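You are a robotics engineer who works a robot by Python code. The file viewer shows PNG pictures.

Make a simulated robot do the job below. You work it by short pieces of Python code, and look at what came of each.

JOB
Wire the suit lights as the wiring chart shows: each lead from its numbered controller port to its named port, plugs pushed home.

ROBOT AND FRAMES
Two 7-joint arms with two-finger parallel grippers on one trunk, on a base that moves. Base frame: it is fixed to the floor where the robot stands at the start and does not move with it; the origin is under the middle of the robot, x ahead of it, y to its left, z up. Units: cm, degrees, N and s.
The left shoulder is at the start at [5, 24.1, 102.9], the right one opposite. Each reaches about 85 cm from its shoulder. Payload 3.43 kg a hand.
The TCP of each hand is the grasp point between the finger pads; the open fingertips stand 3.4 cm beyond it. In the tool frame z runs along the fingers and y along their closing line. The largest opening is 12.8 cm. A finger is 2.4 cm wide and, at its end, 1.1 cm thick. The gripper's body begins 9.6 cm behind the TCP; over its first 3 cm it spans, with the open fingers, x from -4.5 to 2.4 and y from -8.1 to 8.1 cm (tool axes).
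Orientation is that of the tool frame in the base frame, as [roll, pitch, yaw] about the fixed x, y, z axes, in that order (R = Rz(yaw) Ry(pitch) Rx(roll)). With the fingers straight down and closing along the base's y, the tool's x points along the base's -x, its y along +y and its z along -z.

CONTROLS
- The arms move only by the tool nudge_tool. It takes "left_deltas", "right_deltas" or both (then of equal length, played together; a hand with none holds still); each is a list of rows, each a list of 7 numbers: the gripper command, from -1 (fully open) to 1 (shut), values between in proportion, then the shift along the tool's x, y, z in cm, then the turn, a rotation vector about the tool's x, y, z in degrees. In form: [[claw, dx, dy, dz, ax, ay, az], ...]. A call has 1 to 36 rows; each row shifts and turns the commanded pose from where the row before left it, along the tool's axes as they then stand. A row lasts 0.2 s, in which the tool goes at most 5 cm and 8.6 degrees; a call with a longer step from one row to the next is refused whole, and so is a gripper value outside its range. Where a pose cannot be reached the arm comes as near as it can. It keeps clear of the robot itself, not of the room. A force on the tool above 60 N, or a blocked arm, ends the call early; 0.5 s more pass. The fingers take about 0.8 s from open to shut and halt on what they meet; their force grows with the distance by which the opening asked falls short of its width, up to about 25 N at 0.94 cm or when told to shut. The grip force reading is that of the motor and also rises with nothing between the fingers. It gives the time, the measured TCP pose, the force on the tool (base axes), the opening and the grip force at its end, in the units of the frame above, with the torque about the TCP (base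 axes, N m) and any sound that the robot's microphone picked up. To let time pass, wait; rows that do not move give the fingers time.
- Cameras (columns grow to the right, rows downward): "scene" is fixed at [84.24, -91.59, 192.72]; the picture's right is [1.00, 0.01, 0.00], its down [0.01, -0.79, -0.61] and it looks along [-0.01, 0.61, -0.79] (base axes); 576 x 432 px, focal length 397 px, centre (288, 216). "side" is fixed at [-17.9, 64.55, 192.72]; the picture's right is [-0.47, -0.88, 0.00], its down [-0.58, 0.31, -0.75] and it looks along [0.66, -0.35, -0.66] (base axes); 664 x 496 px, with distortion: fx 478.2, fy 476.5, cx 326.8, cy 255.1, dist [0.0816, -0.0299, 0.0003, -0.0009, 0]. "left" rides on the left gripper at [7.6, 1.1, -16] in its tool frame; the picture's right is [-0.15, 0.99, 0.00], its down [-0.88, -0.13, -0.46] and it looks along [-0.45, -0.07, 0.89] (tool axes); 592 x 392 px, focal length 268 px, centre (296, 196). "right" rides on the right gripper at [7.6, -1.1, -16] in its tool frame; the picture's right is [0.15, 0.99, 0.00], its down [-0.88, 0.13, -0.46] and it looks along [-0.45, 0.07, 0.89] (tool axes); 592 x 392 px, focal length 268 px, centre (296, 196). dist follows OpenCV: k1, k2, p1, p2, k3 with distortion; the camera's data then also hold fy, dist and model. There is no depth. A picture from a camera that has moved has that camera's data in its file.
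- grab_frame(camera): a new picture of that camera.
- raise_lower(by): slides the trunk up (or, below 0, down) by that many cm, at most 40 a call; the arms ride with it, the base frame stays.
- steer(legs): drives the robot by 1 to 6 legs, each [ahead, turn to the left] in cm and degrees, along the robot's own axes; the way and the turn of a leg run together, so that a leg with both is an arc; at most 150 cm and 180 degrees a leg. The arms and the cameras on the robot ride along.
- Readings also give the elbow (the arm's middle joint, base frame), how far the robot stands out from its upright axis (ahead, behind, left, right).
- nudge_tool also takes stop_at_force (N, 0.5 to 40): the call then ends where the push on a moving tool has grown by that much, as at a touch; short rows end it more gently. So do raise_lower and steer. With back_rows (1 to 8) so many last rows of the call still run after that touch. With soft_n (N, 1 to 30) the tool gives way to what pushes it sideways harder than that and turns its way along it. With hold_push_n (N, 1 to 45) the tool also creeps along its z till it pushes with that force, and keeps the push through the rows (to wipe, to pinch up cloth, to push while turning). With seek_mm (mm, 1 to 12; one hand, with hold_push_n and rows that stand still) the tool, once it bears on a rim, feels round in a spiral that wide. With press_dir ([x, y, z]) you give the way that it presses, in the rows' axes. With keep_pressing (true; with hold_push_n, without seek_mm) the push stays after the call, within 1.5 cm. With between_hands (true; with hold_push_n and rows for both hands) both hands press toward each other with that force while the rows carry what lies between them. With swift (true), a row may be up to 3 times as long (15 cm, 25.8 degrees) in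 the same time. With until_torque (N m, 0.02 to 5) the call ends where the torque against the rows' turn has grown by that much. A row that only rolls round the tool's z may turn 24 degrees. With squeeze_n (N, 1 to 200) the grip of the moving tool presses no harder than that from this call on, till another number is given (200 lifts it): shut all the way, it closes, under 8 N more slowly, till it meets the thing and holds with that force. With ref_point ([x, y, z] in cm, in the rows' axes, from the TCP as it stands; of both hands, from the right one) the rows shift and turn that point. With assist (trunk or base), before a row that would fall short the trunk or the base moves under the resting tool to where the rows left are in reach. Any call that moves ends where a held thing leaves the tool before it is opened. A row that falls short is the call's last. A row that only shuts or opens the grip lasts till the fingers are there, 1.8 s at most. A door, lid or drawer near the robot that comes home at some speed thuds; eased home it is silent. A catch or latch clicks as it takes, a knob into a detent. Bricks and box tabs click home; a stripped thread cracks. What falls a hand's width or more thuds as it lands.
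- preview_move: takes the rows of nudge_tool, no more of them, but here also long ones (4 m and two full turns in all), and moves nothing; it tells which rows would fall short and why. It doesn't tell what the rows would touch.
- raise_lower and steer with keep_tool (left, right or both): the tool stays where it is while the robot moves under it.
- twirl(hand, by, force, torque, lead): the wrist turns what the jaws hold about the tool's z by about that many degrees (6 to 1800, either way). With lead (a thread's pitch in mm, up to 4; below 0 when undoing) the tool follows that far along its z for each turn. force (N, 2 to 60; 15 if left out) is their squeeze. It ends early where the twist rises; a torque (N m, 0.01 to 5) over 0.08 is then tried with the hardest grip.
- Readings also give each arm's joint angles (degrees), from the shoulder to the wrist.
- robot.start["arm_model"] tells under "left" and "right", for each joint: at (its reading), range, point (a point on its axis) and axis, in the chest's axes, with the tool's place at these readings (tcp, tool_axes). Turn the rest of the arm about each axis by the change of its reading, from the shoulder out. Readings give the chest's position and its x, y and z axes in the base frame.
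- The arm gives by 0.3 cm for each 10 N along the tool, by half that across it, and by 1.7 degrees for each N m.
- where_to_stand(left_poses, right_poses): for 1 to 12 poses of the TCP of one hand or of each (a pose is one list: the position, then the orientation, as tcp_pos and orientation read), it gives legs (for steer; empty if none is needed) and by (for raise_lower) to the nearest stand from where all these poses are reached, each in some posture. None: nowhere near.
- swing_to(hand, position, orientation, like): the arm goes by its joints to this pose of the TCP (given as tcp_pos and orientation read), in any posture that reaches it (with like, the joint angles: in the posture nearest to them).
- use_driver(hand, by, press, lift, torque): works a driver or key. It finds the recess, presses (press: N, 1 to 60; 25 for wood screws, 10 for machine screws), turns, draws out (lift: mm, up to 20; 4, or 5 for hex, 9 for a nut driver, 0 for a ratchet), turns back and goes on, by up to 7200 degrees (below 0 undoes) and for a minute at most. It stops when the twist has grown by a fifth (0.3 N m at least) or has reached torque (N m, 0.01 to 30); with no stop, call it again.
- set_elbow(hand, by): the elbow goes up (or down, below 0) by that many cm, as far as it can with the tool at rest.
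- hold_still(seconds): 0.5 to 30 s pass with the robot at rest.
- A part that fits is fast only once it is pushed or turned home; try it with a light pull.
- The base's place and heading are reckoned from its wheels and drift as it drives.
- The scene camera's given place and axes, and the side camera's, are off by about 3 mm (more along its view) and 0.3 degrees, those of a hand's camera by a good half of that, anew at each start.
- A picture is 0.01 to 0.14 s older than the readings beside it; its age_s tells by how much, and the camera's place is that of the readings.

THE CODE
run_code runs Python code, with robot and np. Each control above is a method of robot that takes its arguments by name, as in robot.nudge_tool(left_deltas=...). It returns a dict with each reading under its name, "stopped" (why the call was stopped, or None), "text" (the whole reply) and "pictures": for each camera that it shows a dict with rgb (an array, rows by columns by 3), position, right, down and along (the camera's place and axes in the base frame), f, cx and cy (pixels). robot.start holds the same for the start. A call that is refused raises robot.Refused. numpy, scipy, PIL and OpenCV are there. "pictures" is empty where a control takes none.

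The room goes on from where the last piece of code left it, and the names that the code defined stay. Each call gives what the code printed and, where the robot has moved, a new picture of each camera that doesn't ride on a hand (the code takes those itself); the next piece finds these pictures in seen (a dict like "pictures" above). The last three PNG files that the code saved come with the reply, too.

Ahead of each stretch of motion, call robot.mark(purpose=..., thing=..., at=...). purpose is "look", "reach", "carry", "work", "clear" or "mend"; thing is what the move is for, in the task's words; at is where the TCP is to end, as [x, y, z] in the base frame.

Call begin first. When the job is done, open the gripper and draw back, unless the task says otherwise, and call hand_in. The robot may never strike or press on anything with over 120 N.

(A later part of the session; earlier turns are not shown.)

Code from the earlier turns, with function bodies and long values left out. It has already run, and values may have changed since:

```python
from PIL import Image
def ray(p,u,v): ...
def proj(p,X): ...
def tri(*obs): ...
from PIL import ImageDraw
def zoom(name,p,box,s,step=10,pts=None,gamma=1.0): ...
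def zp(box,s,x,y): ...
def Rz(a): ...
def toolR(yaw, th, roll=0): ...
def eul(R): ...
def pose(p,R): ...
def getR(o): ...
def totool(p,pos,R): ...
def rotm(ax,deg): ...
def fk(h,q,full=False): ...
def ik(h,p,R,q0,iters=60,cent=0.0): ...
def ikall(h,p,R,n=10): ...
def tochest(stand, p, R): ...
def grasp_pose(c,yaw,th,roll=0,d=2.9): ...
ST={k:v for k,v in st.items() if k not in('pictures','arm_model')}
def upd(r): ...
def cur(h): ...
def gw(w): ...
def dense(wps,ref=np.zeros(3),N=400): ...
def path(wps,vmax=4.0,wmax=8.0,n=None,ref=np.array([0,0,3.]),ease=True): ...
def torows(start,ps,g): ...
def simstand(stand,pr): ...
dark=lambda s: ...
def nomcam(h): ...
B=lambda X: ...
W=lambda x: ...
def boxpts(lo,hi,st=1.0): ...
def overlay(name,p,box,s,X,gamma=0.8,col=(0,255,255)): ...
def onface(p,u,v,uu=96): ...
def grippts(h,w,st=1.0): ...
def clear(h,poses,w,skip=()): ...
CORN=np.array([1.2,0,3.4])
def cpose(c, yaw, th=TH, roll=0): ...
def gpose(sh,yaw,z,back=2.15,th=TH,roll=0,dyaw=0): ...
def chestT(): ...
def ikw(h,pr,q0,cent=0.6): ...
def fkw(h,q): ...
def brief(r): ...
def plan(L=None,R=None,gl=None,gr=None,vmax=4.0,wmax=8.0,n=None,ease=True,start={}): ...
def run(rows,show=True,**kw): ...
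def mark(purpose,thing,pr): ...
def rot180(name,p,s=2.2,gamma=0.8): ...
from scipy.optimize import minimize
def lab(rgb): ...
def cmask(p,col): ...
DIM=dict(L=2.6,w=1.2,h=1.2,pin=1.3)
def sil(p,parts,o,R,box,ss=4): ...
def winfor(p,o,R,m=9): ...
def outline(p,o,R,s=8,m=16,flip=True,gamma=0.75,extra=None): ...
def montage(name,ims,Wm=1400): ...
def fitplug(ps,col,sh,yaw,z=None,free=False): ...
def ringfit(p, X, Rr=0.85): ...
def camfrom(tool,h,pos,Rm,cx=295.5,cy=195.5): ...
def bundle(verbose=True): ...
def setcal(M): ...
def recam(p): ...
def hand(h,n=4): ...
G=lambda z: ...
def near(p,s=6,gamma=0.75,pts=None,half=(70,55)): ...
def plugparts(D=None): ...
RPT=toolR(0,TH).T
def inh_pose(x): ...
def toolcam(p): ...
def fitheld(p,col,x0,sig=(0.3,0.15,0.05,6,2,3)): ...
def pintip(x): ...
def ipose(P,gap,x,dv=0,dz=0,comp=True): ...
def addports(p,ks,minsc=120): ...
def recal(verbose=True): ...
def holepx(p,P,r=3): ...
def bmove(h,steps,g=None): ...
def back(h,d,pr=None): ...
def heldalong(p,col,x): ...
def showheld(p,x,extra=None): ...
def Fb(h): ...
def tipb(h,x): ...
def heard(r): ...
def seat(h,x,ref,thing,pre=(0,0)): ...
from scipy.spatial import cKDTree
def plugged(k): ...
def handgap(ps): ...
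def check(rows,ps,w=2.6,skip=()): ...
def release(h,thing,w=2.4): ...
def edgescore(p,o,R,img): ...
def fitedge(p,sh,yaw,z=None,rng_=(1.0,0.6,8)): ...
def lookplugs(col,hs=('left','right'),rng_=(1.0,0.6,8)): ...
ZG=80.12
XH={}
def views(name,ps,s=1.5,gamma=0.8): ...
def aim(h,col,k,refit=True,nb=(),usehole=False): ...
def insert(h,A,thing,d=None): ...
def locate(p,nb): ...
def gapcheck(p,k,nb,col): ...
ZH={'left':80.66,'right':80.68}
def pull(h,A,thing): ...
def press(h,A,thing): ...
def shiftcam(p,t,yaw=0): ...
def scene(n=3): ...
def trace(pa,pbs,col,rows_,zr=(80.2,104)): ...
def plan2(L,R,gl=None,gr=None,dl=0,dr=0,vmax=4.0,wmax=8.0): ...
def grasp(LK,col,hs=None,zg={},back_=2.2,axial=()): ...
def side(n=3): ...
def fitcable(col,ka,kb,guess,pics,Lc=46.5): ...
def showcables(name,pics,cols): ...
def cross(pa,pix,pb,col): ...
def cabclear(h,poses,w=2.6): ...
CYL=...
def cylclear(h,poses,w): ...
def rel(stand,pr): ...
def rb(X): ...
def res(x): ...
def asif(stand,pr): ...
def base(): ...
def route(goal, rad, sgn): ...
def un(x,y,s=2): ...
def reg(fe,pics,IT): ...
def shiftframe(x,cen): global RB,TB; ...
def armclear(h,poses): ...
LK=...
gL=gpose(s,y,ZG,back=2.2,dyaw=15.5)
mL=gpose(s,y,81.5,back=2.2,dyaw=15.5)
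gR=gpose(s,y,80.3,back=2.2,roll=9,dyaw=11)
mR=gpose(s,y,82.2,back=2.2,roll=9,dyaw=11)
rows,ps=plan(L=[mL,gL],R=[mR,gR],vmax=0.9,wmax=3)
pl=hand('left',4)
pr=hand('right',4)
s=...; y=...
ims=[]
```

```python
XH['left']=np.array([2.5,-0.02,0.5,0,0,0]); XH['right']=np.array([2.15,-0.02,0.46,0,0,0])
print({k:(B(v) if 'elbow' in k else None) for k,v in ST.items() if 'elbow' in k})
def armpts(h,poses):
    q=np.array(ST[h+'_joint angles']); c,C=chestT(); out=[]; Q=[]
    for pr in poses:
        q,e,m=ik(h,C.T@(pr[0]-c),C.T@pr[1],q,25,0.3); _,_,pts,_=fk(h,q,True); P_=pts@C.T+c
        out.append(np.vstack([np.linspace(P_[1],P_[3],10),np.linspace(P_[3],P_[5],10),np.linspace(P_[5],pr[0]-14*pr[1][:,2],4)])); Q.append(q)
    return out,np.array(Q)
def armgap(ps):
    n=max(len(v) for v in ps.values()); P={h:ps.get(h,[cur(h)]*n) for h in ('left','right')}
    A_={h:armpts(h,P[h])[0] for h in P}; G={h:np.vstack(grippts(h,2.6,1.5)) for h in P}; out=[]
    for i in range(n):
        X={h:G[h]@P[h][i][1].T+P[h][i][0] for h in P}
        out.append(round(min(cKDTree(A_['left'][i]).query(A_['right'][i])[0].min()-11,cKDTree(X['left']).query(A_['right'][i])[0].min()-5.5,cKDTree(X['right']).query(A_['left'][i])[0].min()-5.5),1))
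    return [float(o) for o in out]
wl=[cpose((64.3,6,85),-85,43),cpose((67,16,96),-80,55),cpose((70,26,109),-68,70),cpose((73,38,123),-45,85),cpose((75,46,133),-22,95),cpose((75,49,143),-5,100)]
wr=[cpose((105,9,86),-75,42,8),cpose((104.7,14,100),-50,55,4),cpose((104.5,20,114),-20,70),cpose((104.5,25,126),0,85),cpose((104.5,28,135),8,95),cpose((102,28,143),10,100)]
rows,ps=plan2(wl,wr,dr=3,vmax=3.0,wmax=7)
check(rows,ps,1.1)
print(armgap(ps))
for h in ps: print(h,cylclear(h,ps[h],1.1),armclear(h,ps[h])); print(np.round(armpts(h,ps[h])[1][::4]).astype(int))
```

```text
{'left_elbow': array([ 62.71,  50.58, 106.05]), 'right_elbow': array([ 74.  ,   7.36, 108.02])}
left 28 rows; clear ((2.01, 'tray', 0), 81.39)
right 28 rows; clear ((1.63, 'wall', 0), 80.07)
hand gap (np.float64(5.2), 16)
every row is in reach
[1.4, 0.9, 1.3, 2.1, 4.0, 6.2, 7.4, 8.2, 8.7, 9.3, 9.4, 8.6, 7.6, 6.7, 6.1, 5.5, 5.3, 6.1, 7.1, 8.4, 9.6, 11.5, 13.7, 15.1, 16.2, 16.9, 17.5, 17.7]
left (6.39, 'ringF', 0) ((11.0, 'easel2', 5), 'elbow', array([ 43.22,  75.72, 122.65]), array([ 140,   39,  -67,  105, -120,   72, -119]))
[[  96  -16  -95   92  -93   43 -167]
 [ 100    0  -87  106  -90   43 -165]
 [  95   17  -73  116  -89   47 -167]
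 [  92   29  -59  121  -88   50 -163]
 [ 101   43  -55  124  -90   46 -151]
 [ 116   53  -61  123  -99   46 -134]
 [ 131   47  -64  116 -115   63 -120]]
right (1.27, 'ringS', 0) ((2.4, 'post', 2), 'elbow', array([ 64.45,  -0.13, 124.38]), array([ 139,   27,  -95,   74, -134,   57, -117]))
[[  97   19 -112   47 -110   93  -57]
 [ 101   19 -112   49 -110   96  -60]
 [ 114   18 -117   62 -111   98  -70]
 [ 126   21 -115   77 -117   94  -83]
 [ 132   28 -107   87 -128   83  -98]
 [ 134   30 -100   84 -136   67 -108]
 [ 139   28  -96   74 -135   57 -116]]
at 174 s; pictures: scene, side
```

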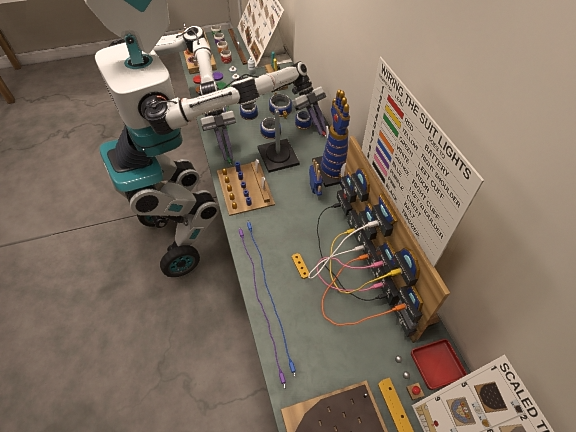

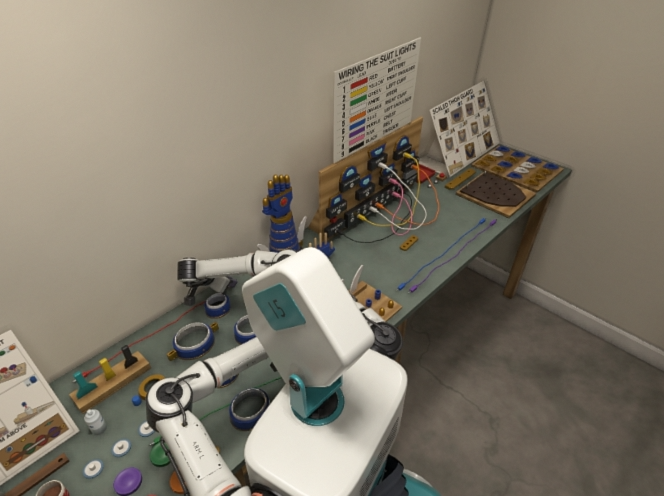

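```python
wl=[cpose((64.2,7.6,85),-85,43),cpose((67,17,96),-80,55),cpose((70,26,109),-68,70),cpose((73,38,123),-45,85),cpose((74.3,43,128),-33,90)]
wr=[cpose((105,9,86),-75,42,8),cpose((104.7,14,100),-50,55,4),cpose((104.5,20,114),-20,70),cpose((104.5,23,121),-8,79)]
rows,ps=plan2(wl,wr,dr=3,vmax=3.2,wmax=7)
ok=check(rows,ps,1.1); print(armgap(ps))
if ok:
    mark('carry','green and red leads',wl[-1]); r=run(rows)
    pl=hand('left'); pr=hand('right'); sd=side(); sc=scene()
    montage('b.png',[Image.fromarray(p['rgb']).rotate(180).resize((888,588),Image.BICUBIC) for p in (pl,pr)],Wm=900)
    zoom('c.png',sd,(0,150,400,496),3,step=50); zoom('d.png',sc,(150,0,400,200),4,step=50)
```

```text
left 21 rows; clear ((2.24, 'tray', 0), 81.3)
right 21 rows; clear ((1.63, 'wall', 0), 80.07)
hand gap (np.float64(4.3), 15)
every row is in reach
[1.7, 1.8, 2.5, 3.8, 5.8, 7.5, 8.4, 8.9, 9.3, 9.6, 8.6, 7.5, 6.4, 5.5, 5.0, 4.8, 5.6, 6.4, 7.7, 9.1, 9.9]
t=178.5 stopped=None
 l: corner [ 74.05  43.06 127.96] yaw -32.8 pitch 50.2 F [-0.2   0.38  0.3 ] w 1.08 gf 24.9 q [ 121   54  -64  123 -102   47 -130]
 r: corner [104.93  22.94 120.97] yaw -8.4 pitch 38.5 F [-0.19 -1.3   0.7 ] w 1.1 gf 25.0 q [ 143   25 -120   86 -121   71  -96] 
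 chest [ 32.86  29.9  102.72] ["left joints allow a turn about the tool's z of: [40.0, -310.0]", "right joints allow a turn about the tool's z of: [300.0, -80.0]", 'stops so far: 1']
at 179 s; pictures: scene, side, b.png, c.png, d.png
```

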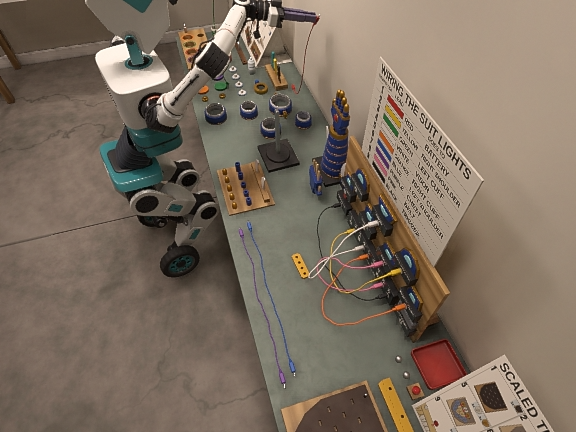

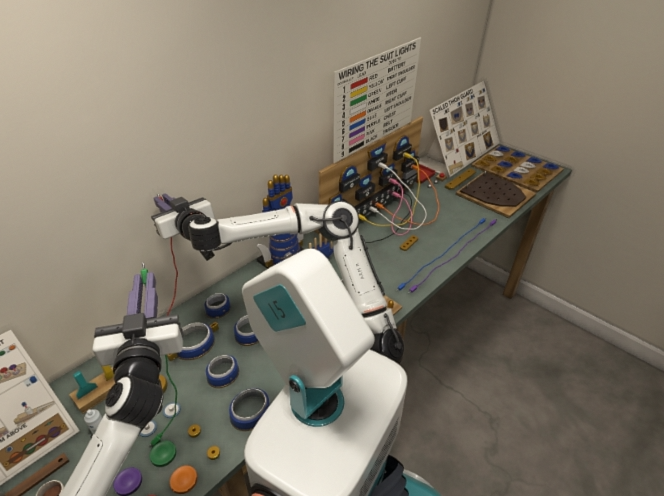

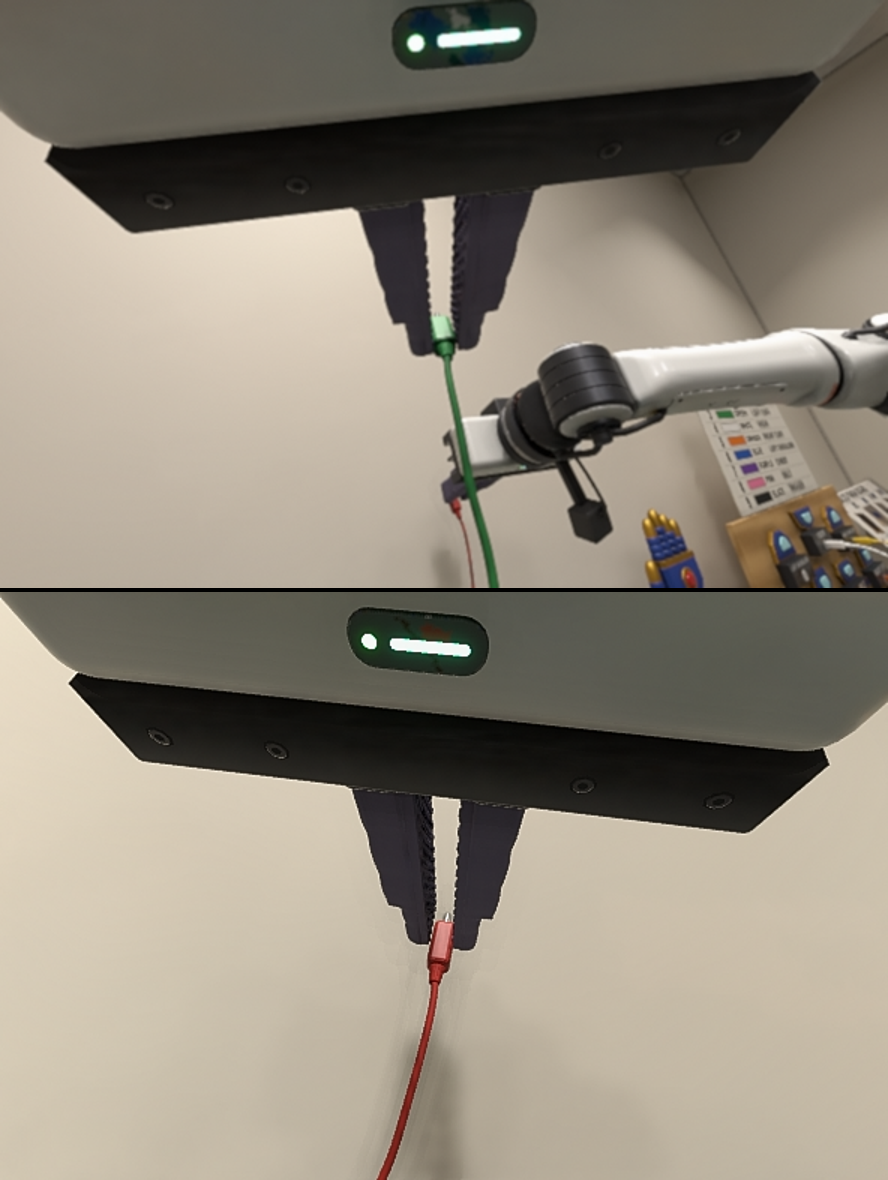

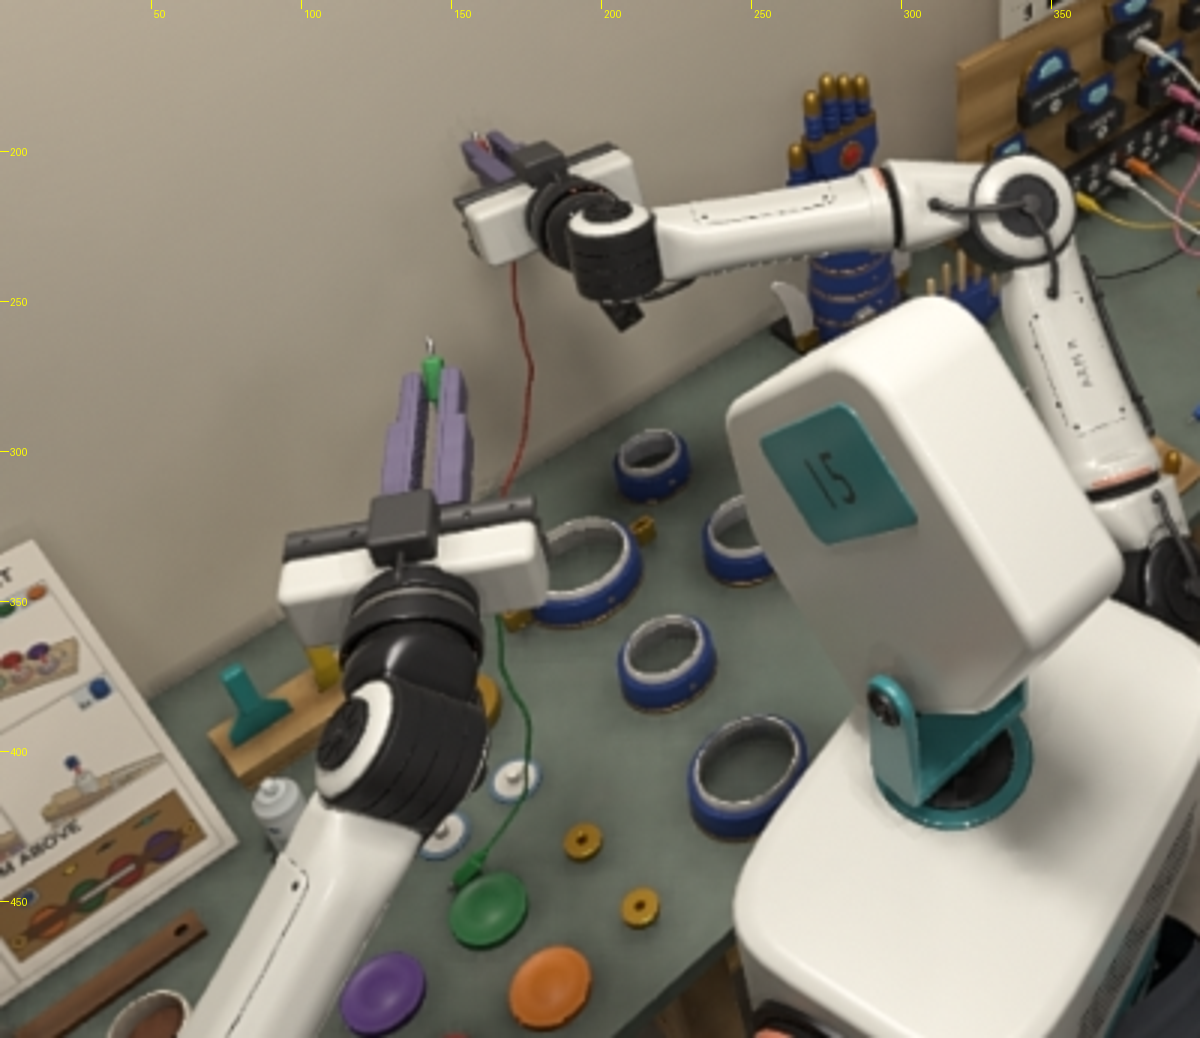

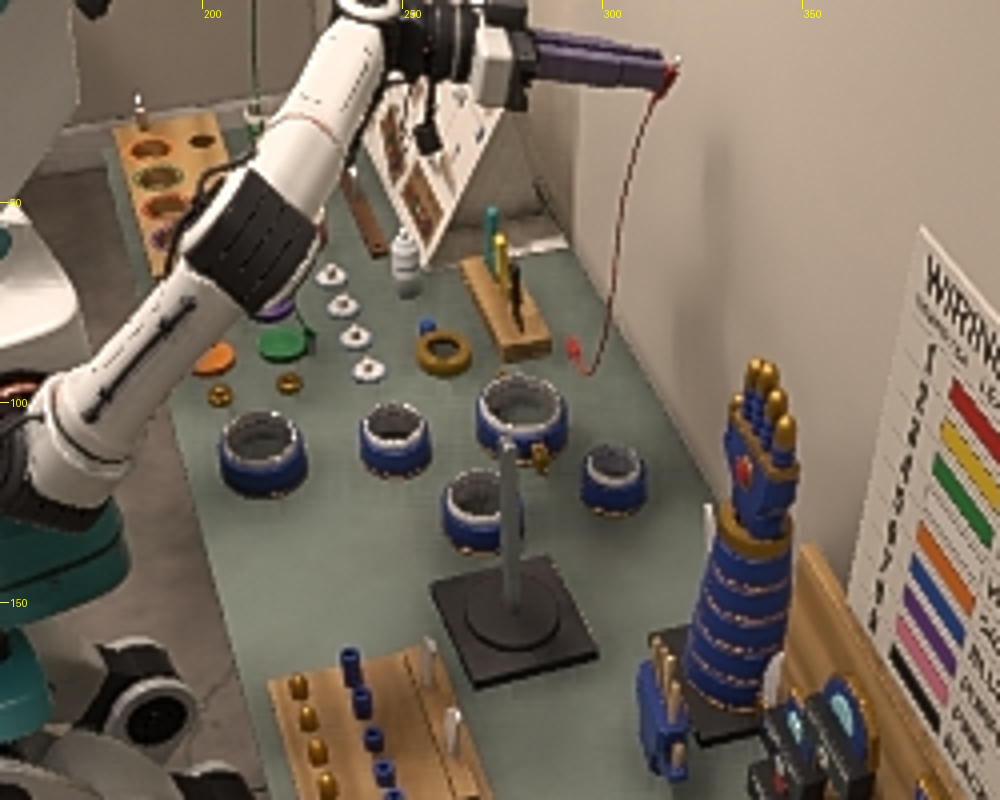

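```python
pl=hand('left',6); pr=hand('right',6)
print(DIM)
ims=[outline(toolcam(pl),*inh_pose(XH['left']),s=8,m=22),outline(toolcam(pr),*inh_pose(XH['right']),s=8,m=30)]
montage('a.png',ims)
zoom('c.png',scene(6),(290,0,340,50),16,step=10)
zoom('d.png',side(6),(125,180,185,300),8,step=10)
```

```text
{'L': 2.6, 'w': 1.1, 'h': 1.1, 'pin': 1.4}
at 179 s; pictures: a.png, c.png, d.png
```

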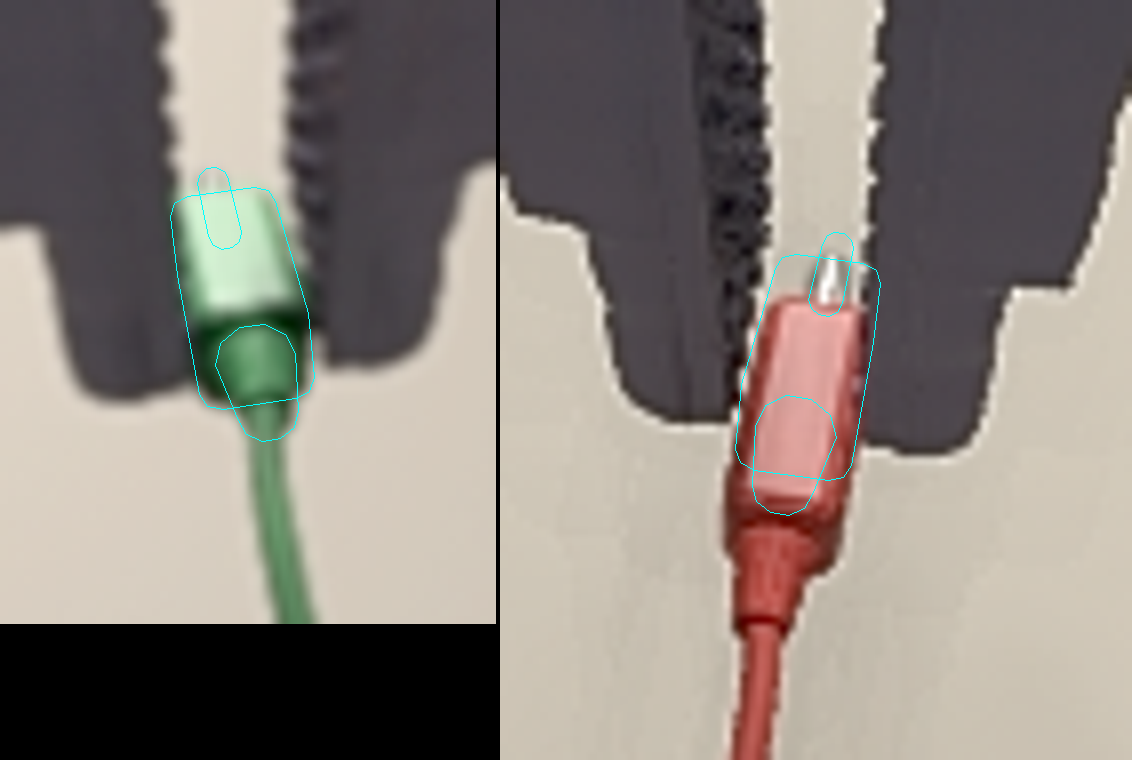

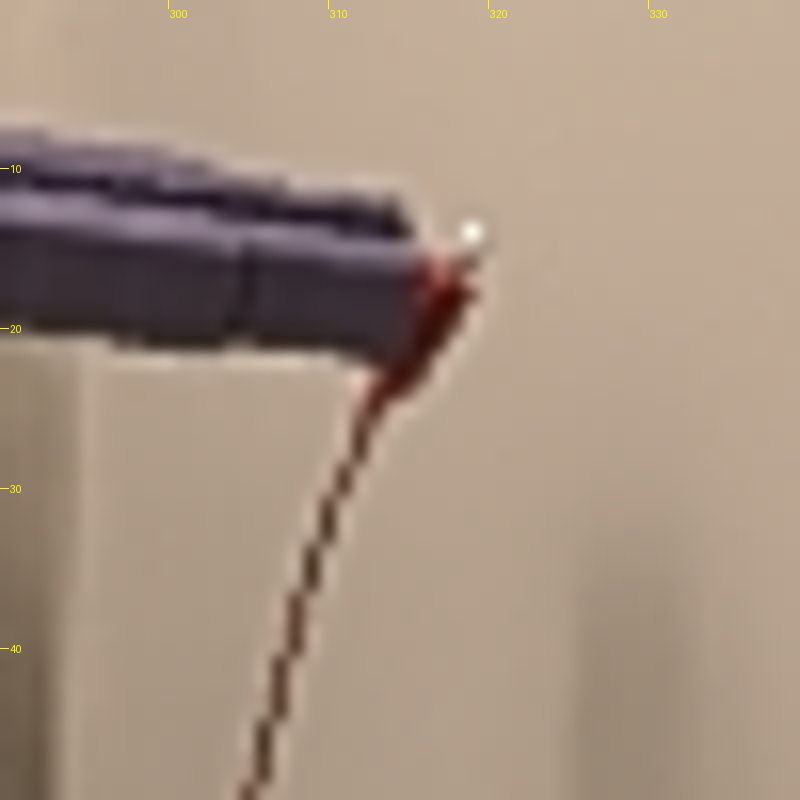

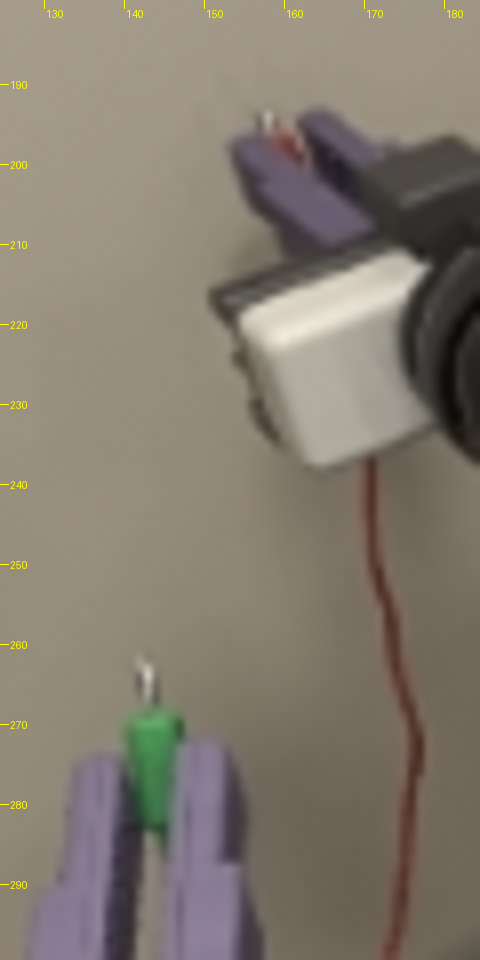

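```python
print(RPT)
def fitheld(p,x0,free=(0,1,2,3),extra=None):
    img=lab(p['rgb'])*[1,1.5,1.5]; pc=toolcam(p); x0=np.array(x0,float); sc=np.array([1,1,1,20,20,20.])
    def X(z):
        x=x0.copy(); x[list(free)]+=z*sc[list(free)]; return x
    f=lambda z:-edgescore(pc,*inh_pose(X(z)),img)
    rs=np.random.RandomState(0); Z=[rs.uniform(-1,1,len(free))*[0.1 if i==1 else 0.45 for i in free] for _ in range(1500)]; s=[f(z) for z in Z]; out=[]
    for j in np.argsort(s)[:6]:
        o=minimize(f,Z[j],method='Nelder-Mead',options=dict(initial_simplex=np.vstack([Z[j],Z[j]+np.eye(len(free))*0.07]),xatol=0.004,fatol=0.002)); out.append((o.fun,X(o.x)))
    out.sort(key=lambda t:t[0])
    for a,b in out: print(round(-a,1),b)
    return out[0][1]
xr=fitheld(pr,[1.7,0,0.35,22,0,0])
sc=scene(6); sd=side(6)
tp,tR=cur('right'); o,Rp=inh_pose(xr)
ims=[outline(toolcam(pr),o,Rp,s=8,m=24),outline(sc,tp+tR@o,tR@Rp,s=16,m=12,flip=False),outline(sd,tp+tR@o,tR@Rp,s=16,m=12,flip=False)]
montage('a.png',ims)
print('pin tip tri',B(tri((sc,319,14),(sd,158,194.5))[0]),'fit',tipb('right',xr),'nominal',tipb('right',XH['right']))
```

```text
[[-0.77  0.   -0.64]
 [ 0.    1.    0.  ]
 [ 0.64  0.   -0.77]]
13.1 [ 1.5  -0.01  0.48 21.66  0.    0.  ]
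13.1 [ 1.48 -0.01  0.48 21.65  0.    0.  ]
13.1 [ 1.47 -0.01  0.49 21.63  0.    0.  ]
13.0 [ 1.46 -0.02  0.45 19.14  0.    0.  ]
13.0 [ 1.62 -0.01  0.43 24.08  0.    0.  ]
13.0 [ 1.77  0.01  0.42 29.84  0.    0.  ]
pin tip tri [105.09  21.77 123.09] fit [106.49  22.7  123.49] nominal [107.39  22.56 123.54]
at 179 s; pictures: a.png
```

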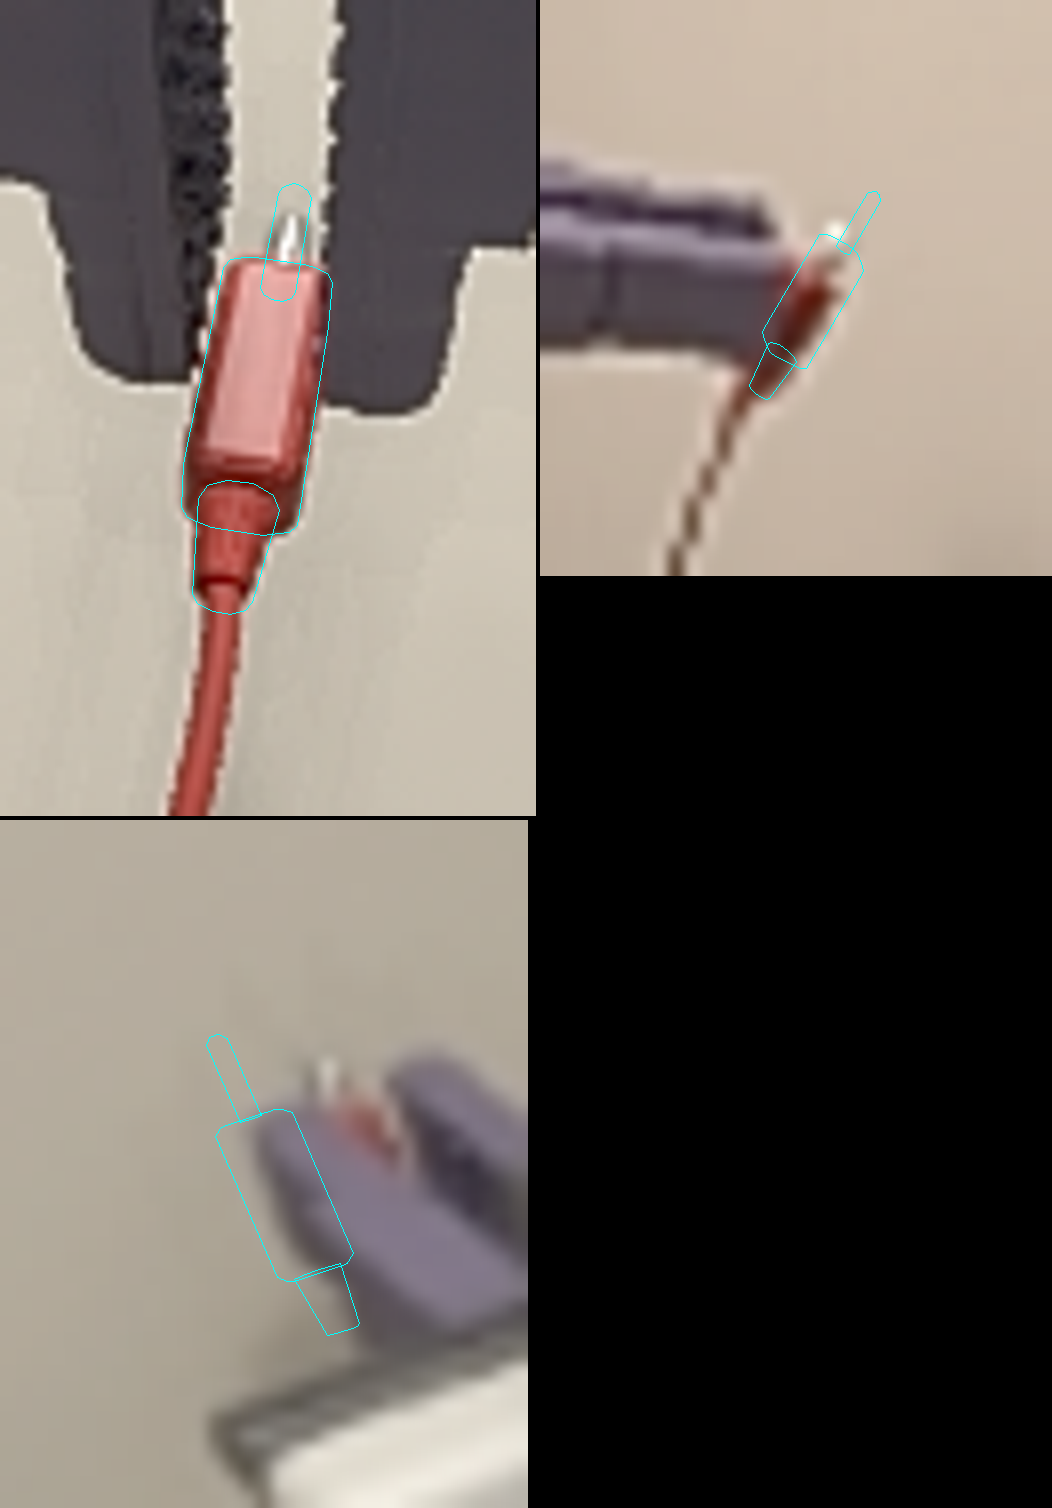

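```python
p=LK['right'][2]
im=zoom(None,p,(330,0,592,260),4,step=20,gamma=0.9)
d=ImageDraw.Draw(im)
for u,c in ((107,(255,0,0)),(108.5,(0,255,0)),(110.3,(0,255,255))):
    uv=proj(p,W(np.array([[u,v,80.15] for v in np.linspace(-20,14,30)]))); uv=(uv-[330,0]+0.5)*4
    for x,y in uv: d.ellipse([x-1.5,y-1.5,x+1.5,y+1.5],fill=c)
im.save('a.png')
zoom('b.png',scene(6),(255,0,365,135),8,step=10)
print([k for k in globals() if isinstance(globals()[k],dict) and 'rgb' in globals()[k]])
```

```text
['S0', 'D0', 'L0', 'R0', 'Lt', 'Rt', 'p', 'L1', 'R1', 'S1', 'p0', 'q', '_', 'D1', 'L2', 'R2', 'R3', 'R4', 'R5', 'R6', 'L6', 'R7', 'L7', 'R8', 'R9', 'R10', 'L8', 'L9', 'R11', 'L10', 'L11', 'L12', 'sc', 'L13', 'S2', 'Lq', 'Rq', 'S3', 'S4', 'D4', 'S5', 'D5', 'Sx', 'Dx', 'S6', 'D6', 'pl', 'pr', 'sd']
at 179 s; pictures: a.png, b.png
```

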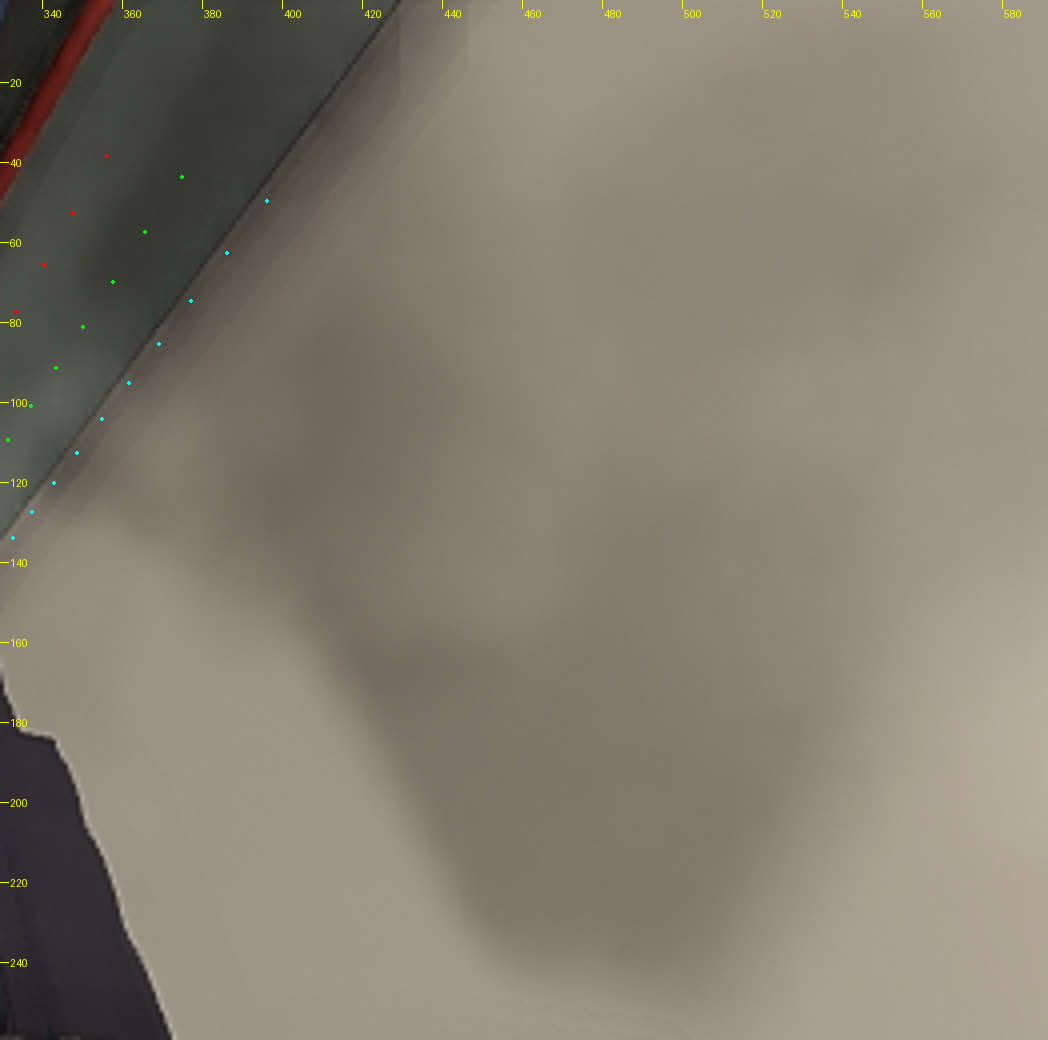

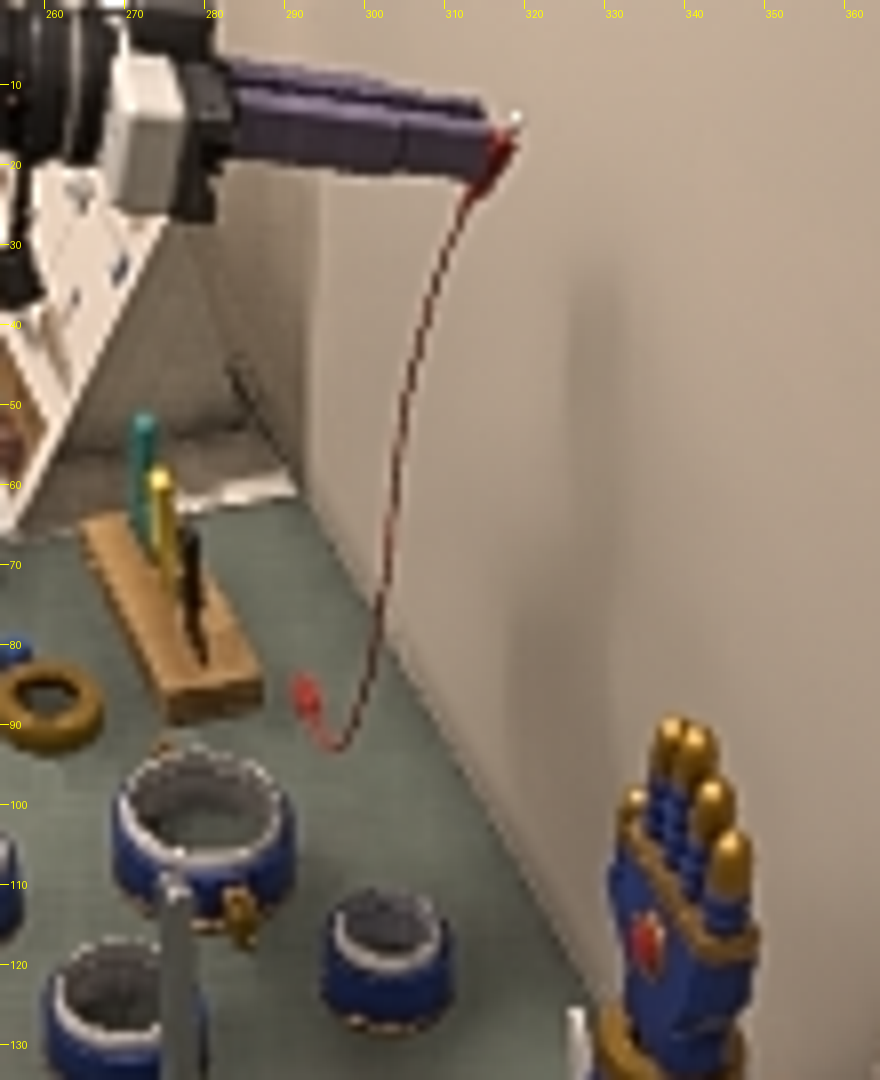

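```python
XH['right']=xr.copy(); PR_ref=pr; PL_ref=pl
def relc(a,l,z,dyaw=0,th=100,st=None):
    u,v,hd=base() if st is None else st; c,s=np.cos(np.radians(hd)),np.sin(np.radians(hd))
    return cpose((u+a*c-l*s,v+a*s+l*c,z),hd+dyaw,th)
wl=[cpose((75,46.5,134),-20,96),cpose((74,52,141),-3,101),relc(44,21,143,-3,103)]
wr=[cpose((104.3,26,127),0,87),cpose((103.8,28.5,134),8,95),cpose((101,27.5,141),12,102),cpose((93,23.5,143),15,103),relc(44,-21,143,3,103)]
rows,ps=plan2(wl,wr,vmax=2.2,wmax=5)
ok=check(rows,ps,1.1); print(armgap(ps))
for h in ps: print(h,armclear(h,ps[h]))
```

```text
left 21 rows; clear ((21.18, 'easel2', 0), 119.59)
right 21 rows; clear ((4.84, 'wall', 0), 116.54)
hand gap (np.float64(11.1), 0)
every row is in reach
[10.3, 10.9, 12.1, 13.6, 15.0, 16.6, 18.9, 20.9, 22.9, 24.5, 26.3, 28.0, 29.3, 30.0, 30.5, 30.8, 31.1, 31.2, 31.4, 31.6, 31.7]
left ((26.6, 'easel2', 0), 'elbow', array([ 39.16,  79.12, 120.29]), array([ 142,   49,  -68,  111, -124,   82, -122]))
right ((17.8, 'post', 0), 'elbow', array([ 60.9 , -11.32, 119.99]), array([ 142,   50,  -68,  111, -124,   81, -123]))
at 179 s; pictures: scene, side
```

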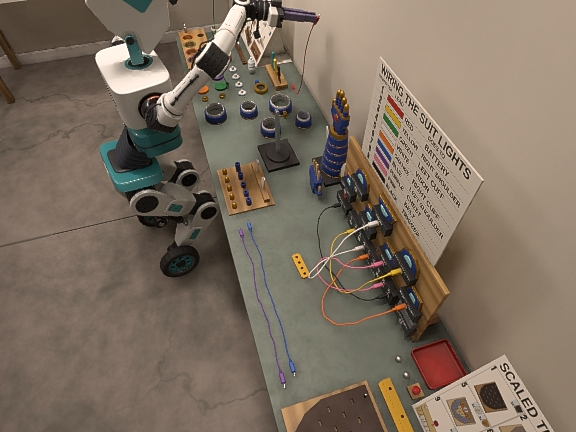

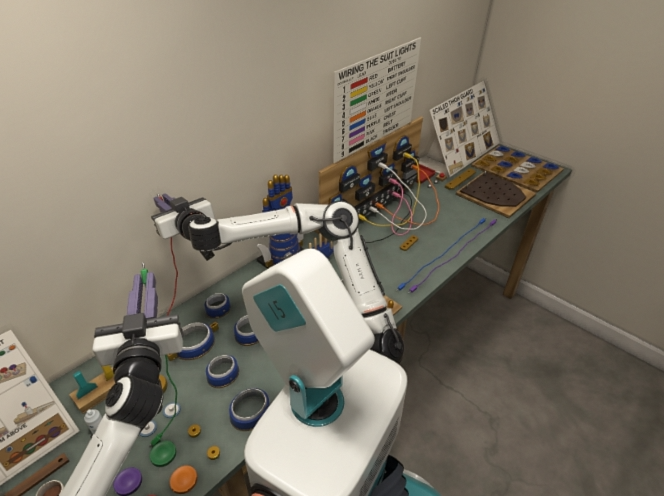

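```python
mark('carry','green and red leads',wr[-1]); r=run(rows)
pl=hand('left',6); pr=hand('right',6); sd=side(); sc=scene()
ims=[outline(toolcam(pl),*inh_pose(XH['left']),s=8,m=22),outline(toolcam(pr),*inh_pose(XH['right']),s=8,m=22),outline(toolcam(PR_ref),*inh_pose(XH['right']),s=8,m=22)]
montage('a.png',ims)
zoom('c.png',sd,(0,150,400,496),3,step=50); zoom('d.png',sc,(150,0,400,200),4,step=50)
```

```text
t=183.3 stopped=None
 l: corner [ 71.05  60.51 143.13] yaw 10.5 pitch 62.8 F [-0.26  0.5   0.2 ] w 1.08 gf 25.3 q [ 143   49  -69  111 -124   82 -122]
 r: corner [ 80.78  19.47 142.82] yaw 17.0 pitch 63.1 F [-0.5  -0.26 -1.4 ] w 1.1 gf 25.0 q [ 152   52  -80  112 -120   76 -119] 
 chest [ 32.86  29.9  102.72] ["left joints allow a turn about the tool's z of: [50.0, -330.0]", "right joints allow a turn about the tool's z of: [330.0, -50.0]", 'stops so far: 1']
at 184 s; pictures: scene, side, a.png, c.png, d.png
```

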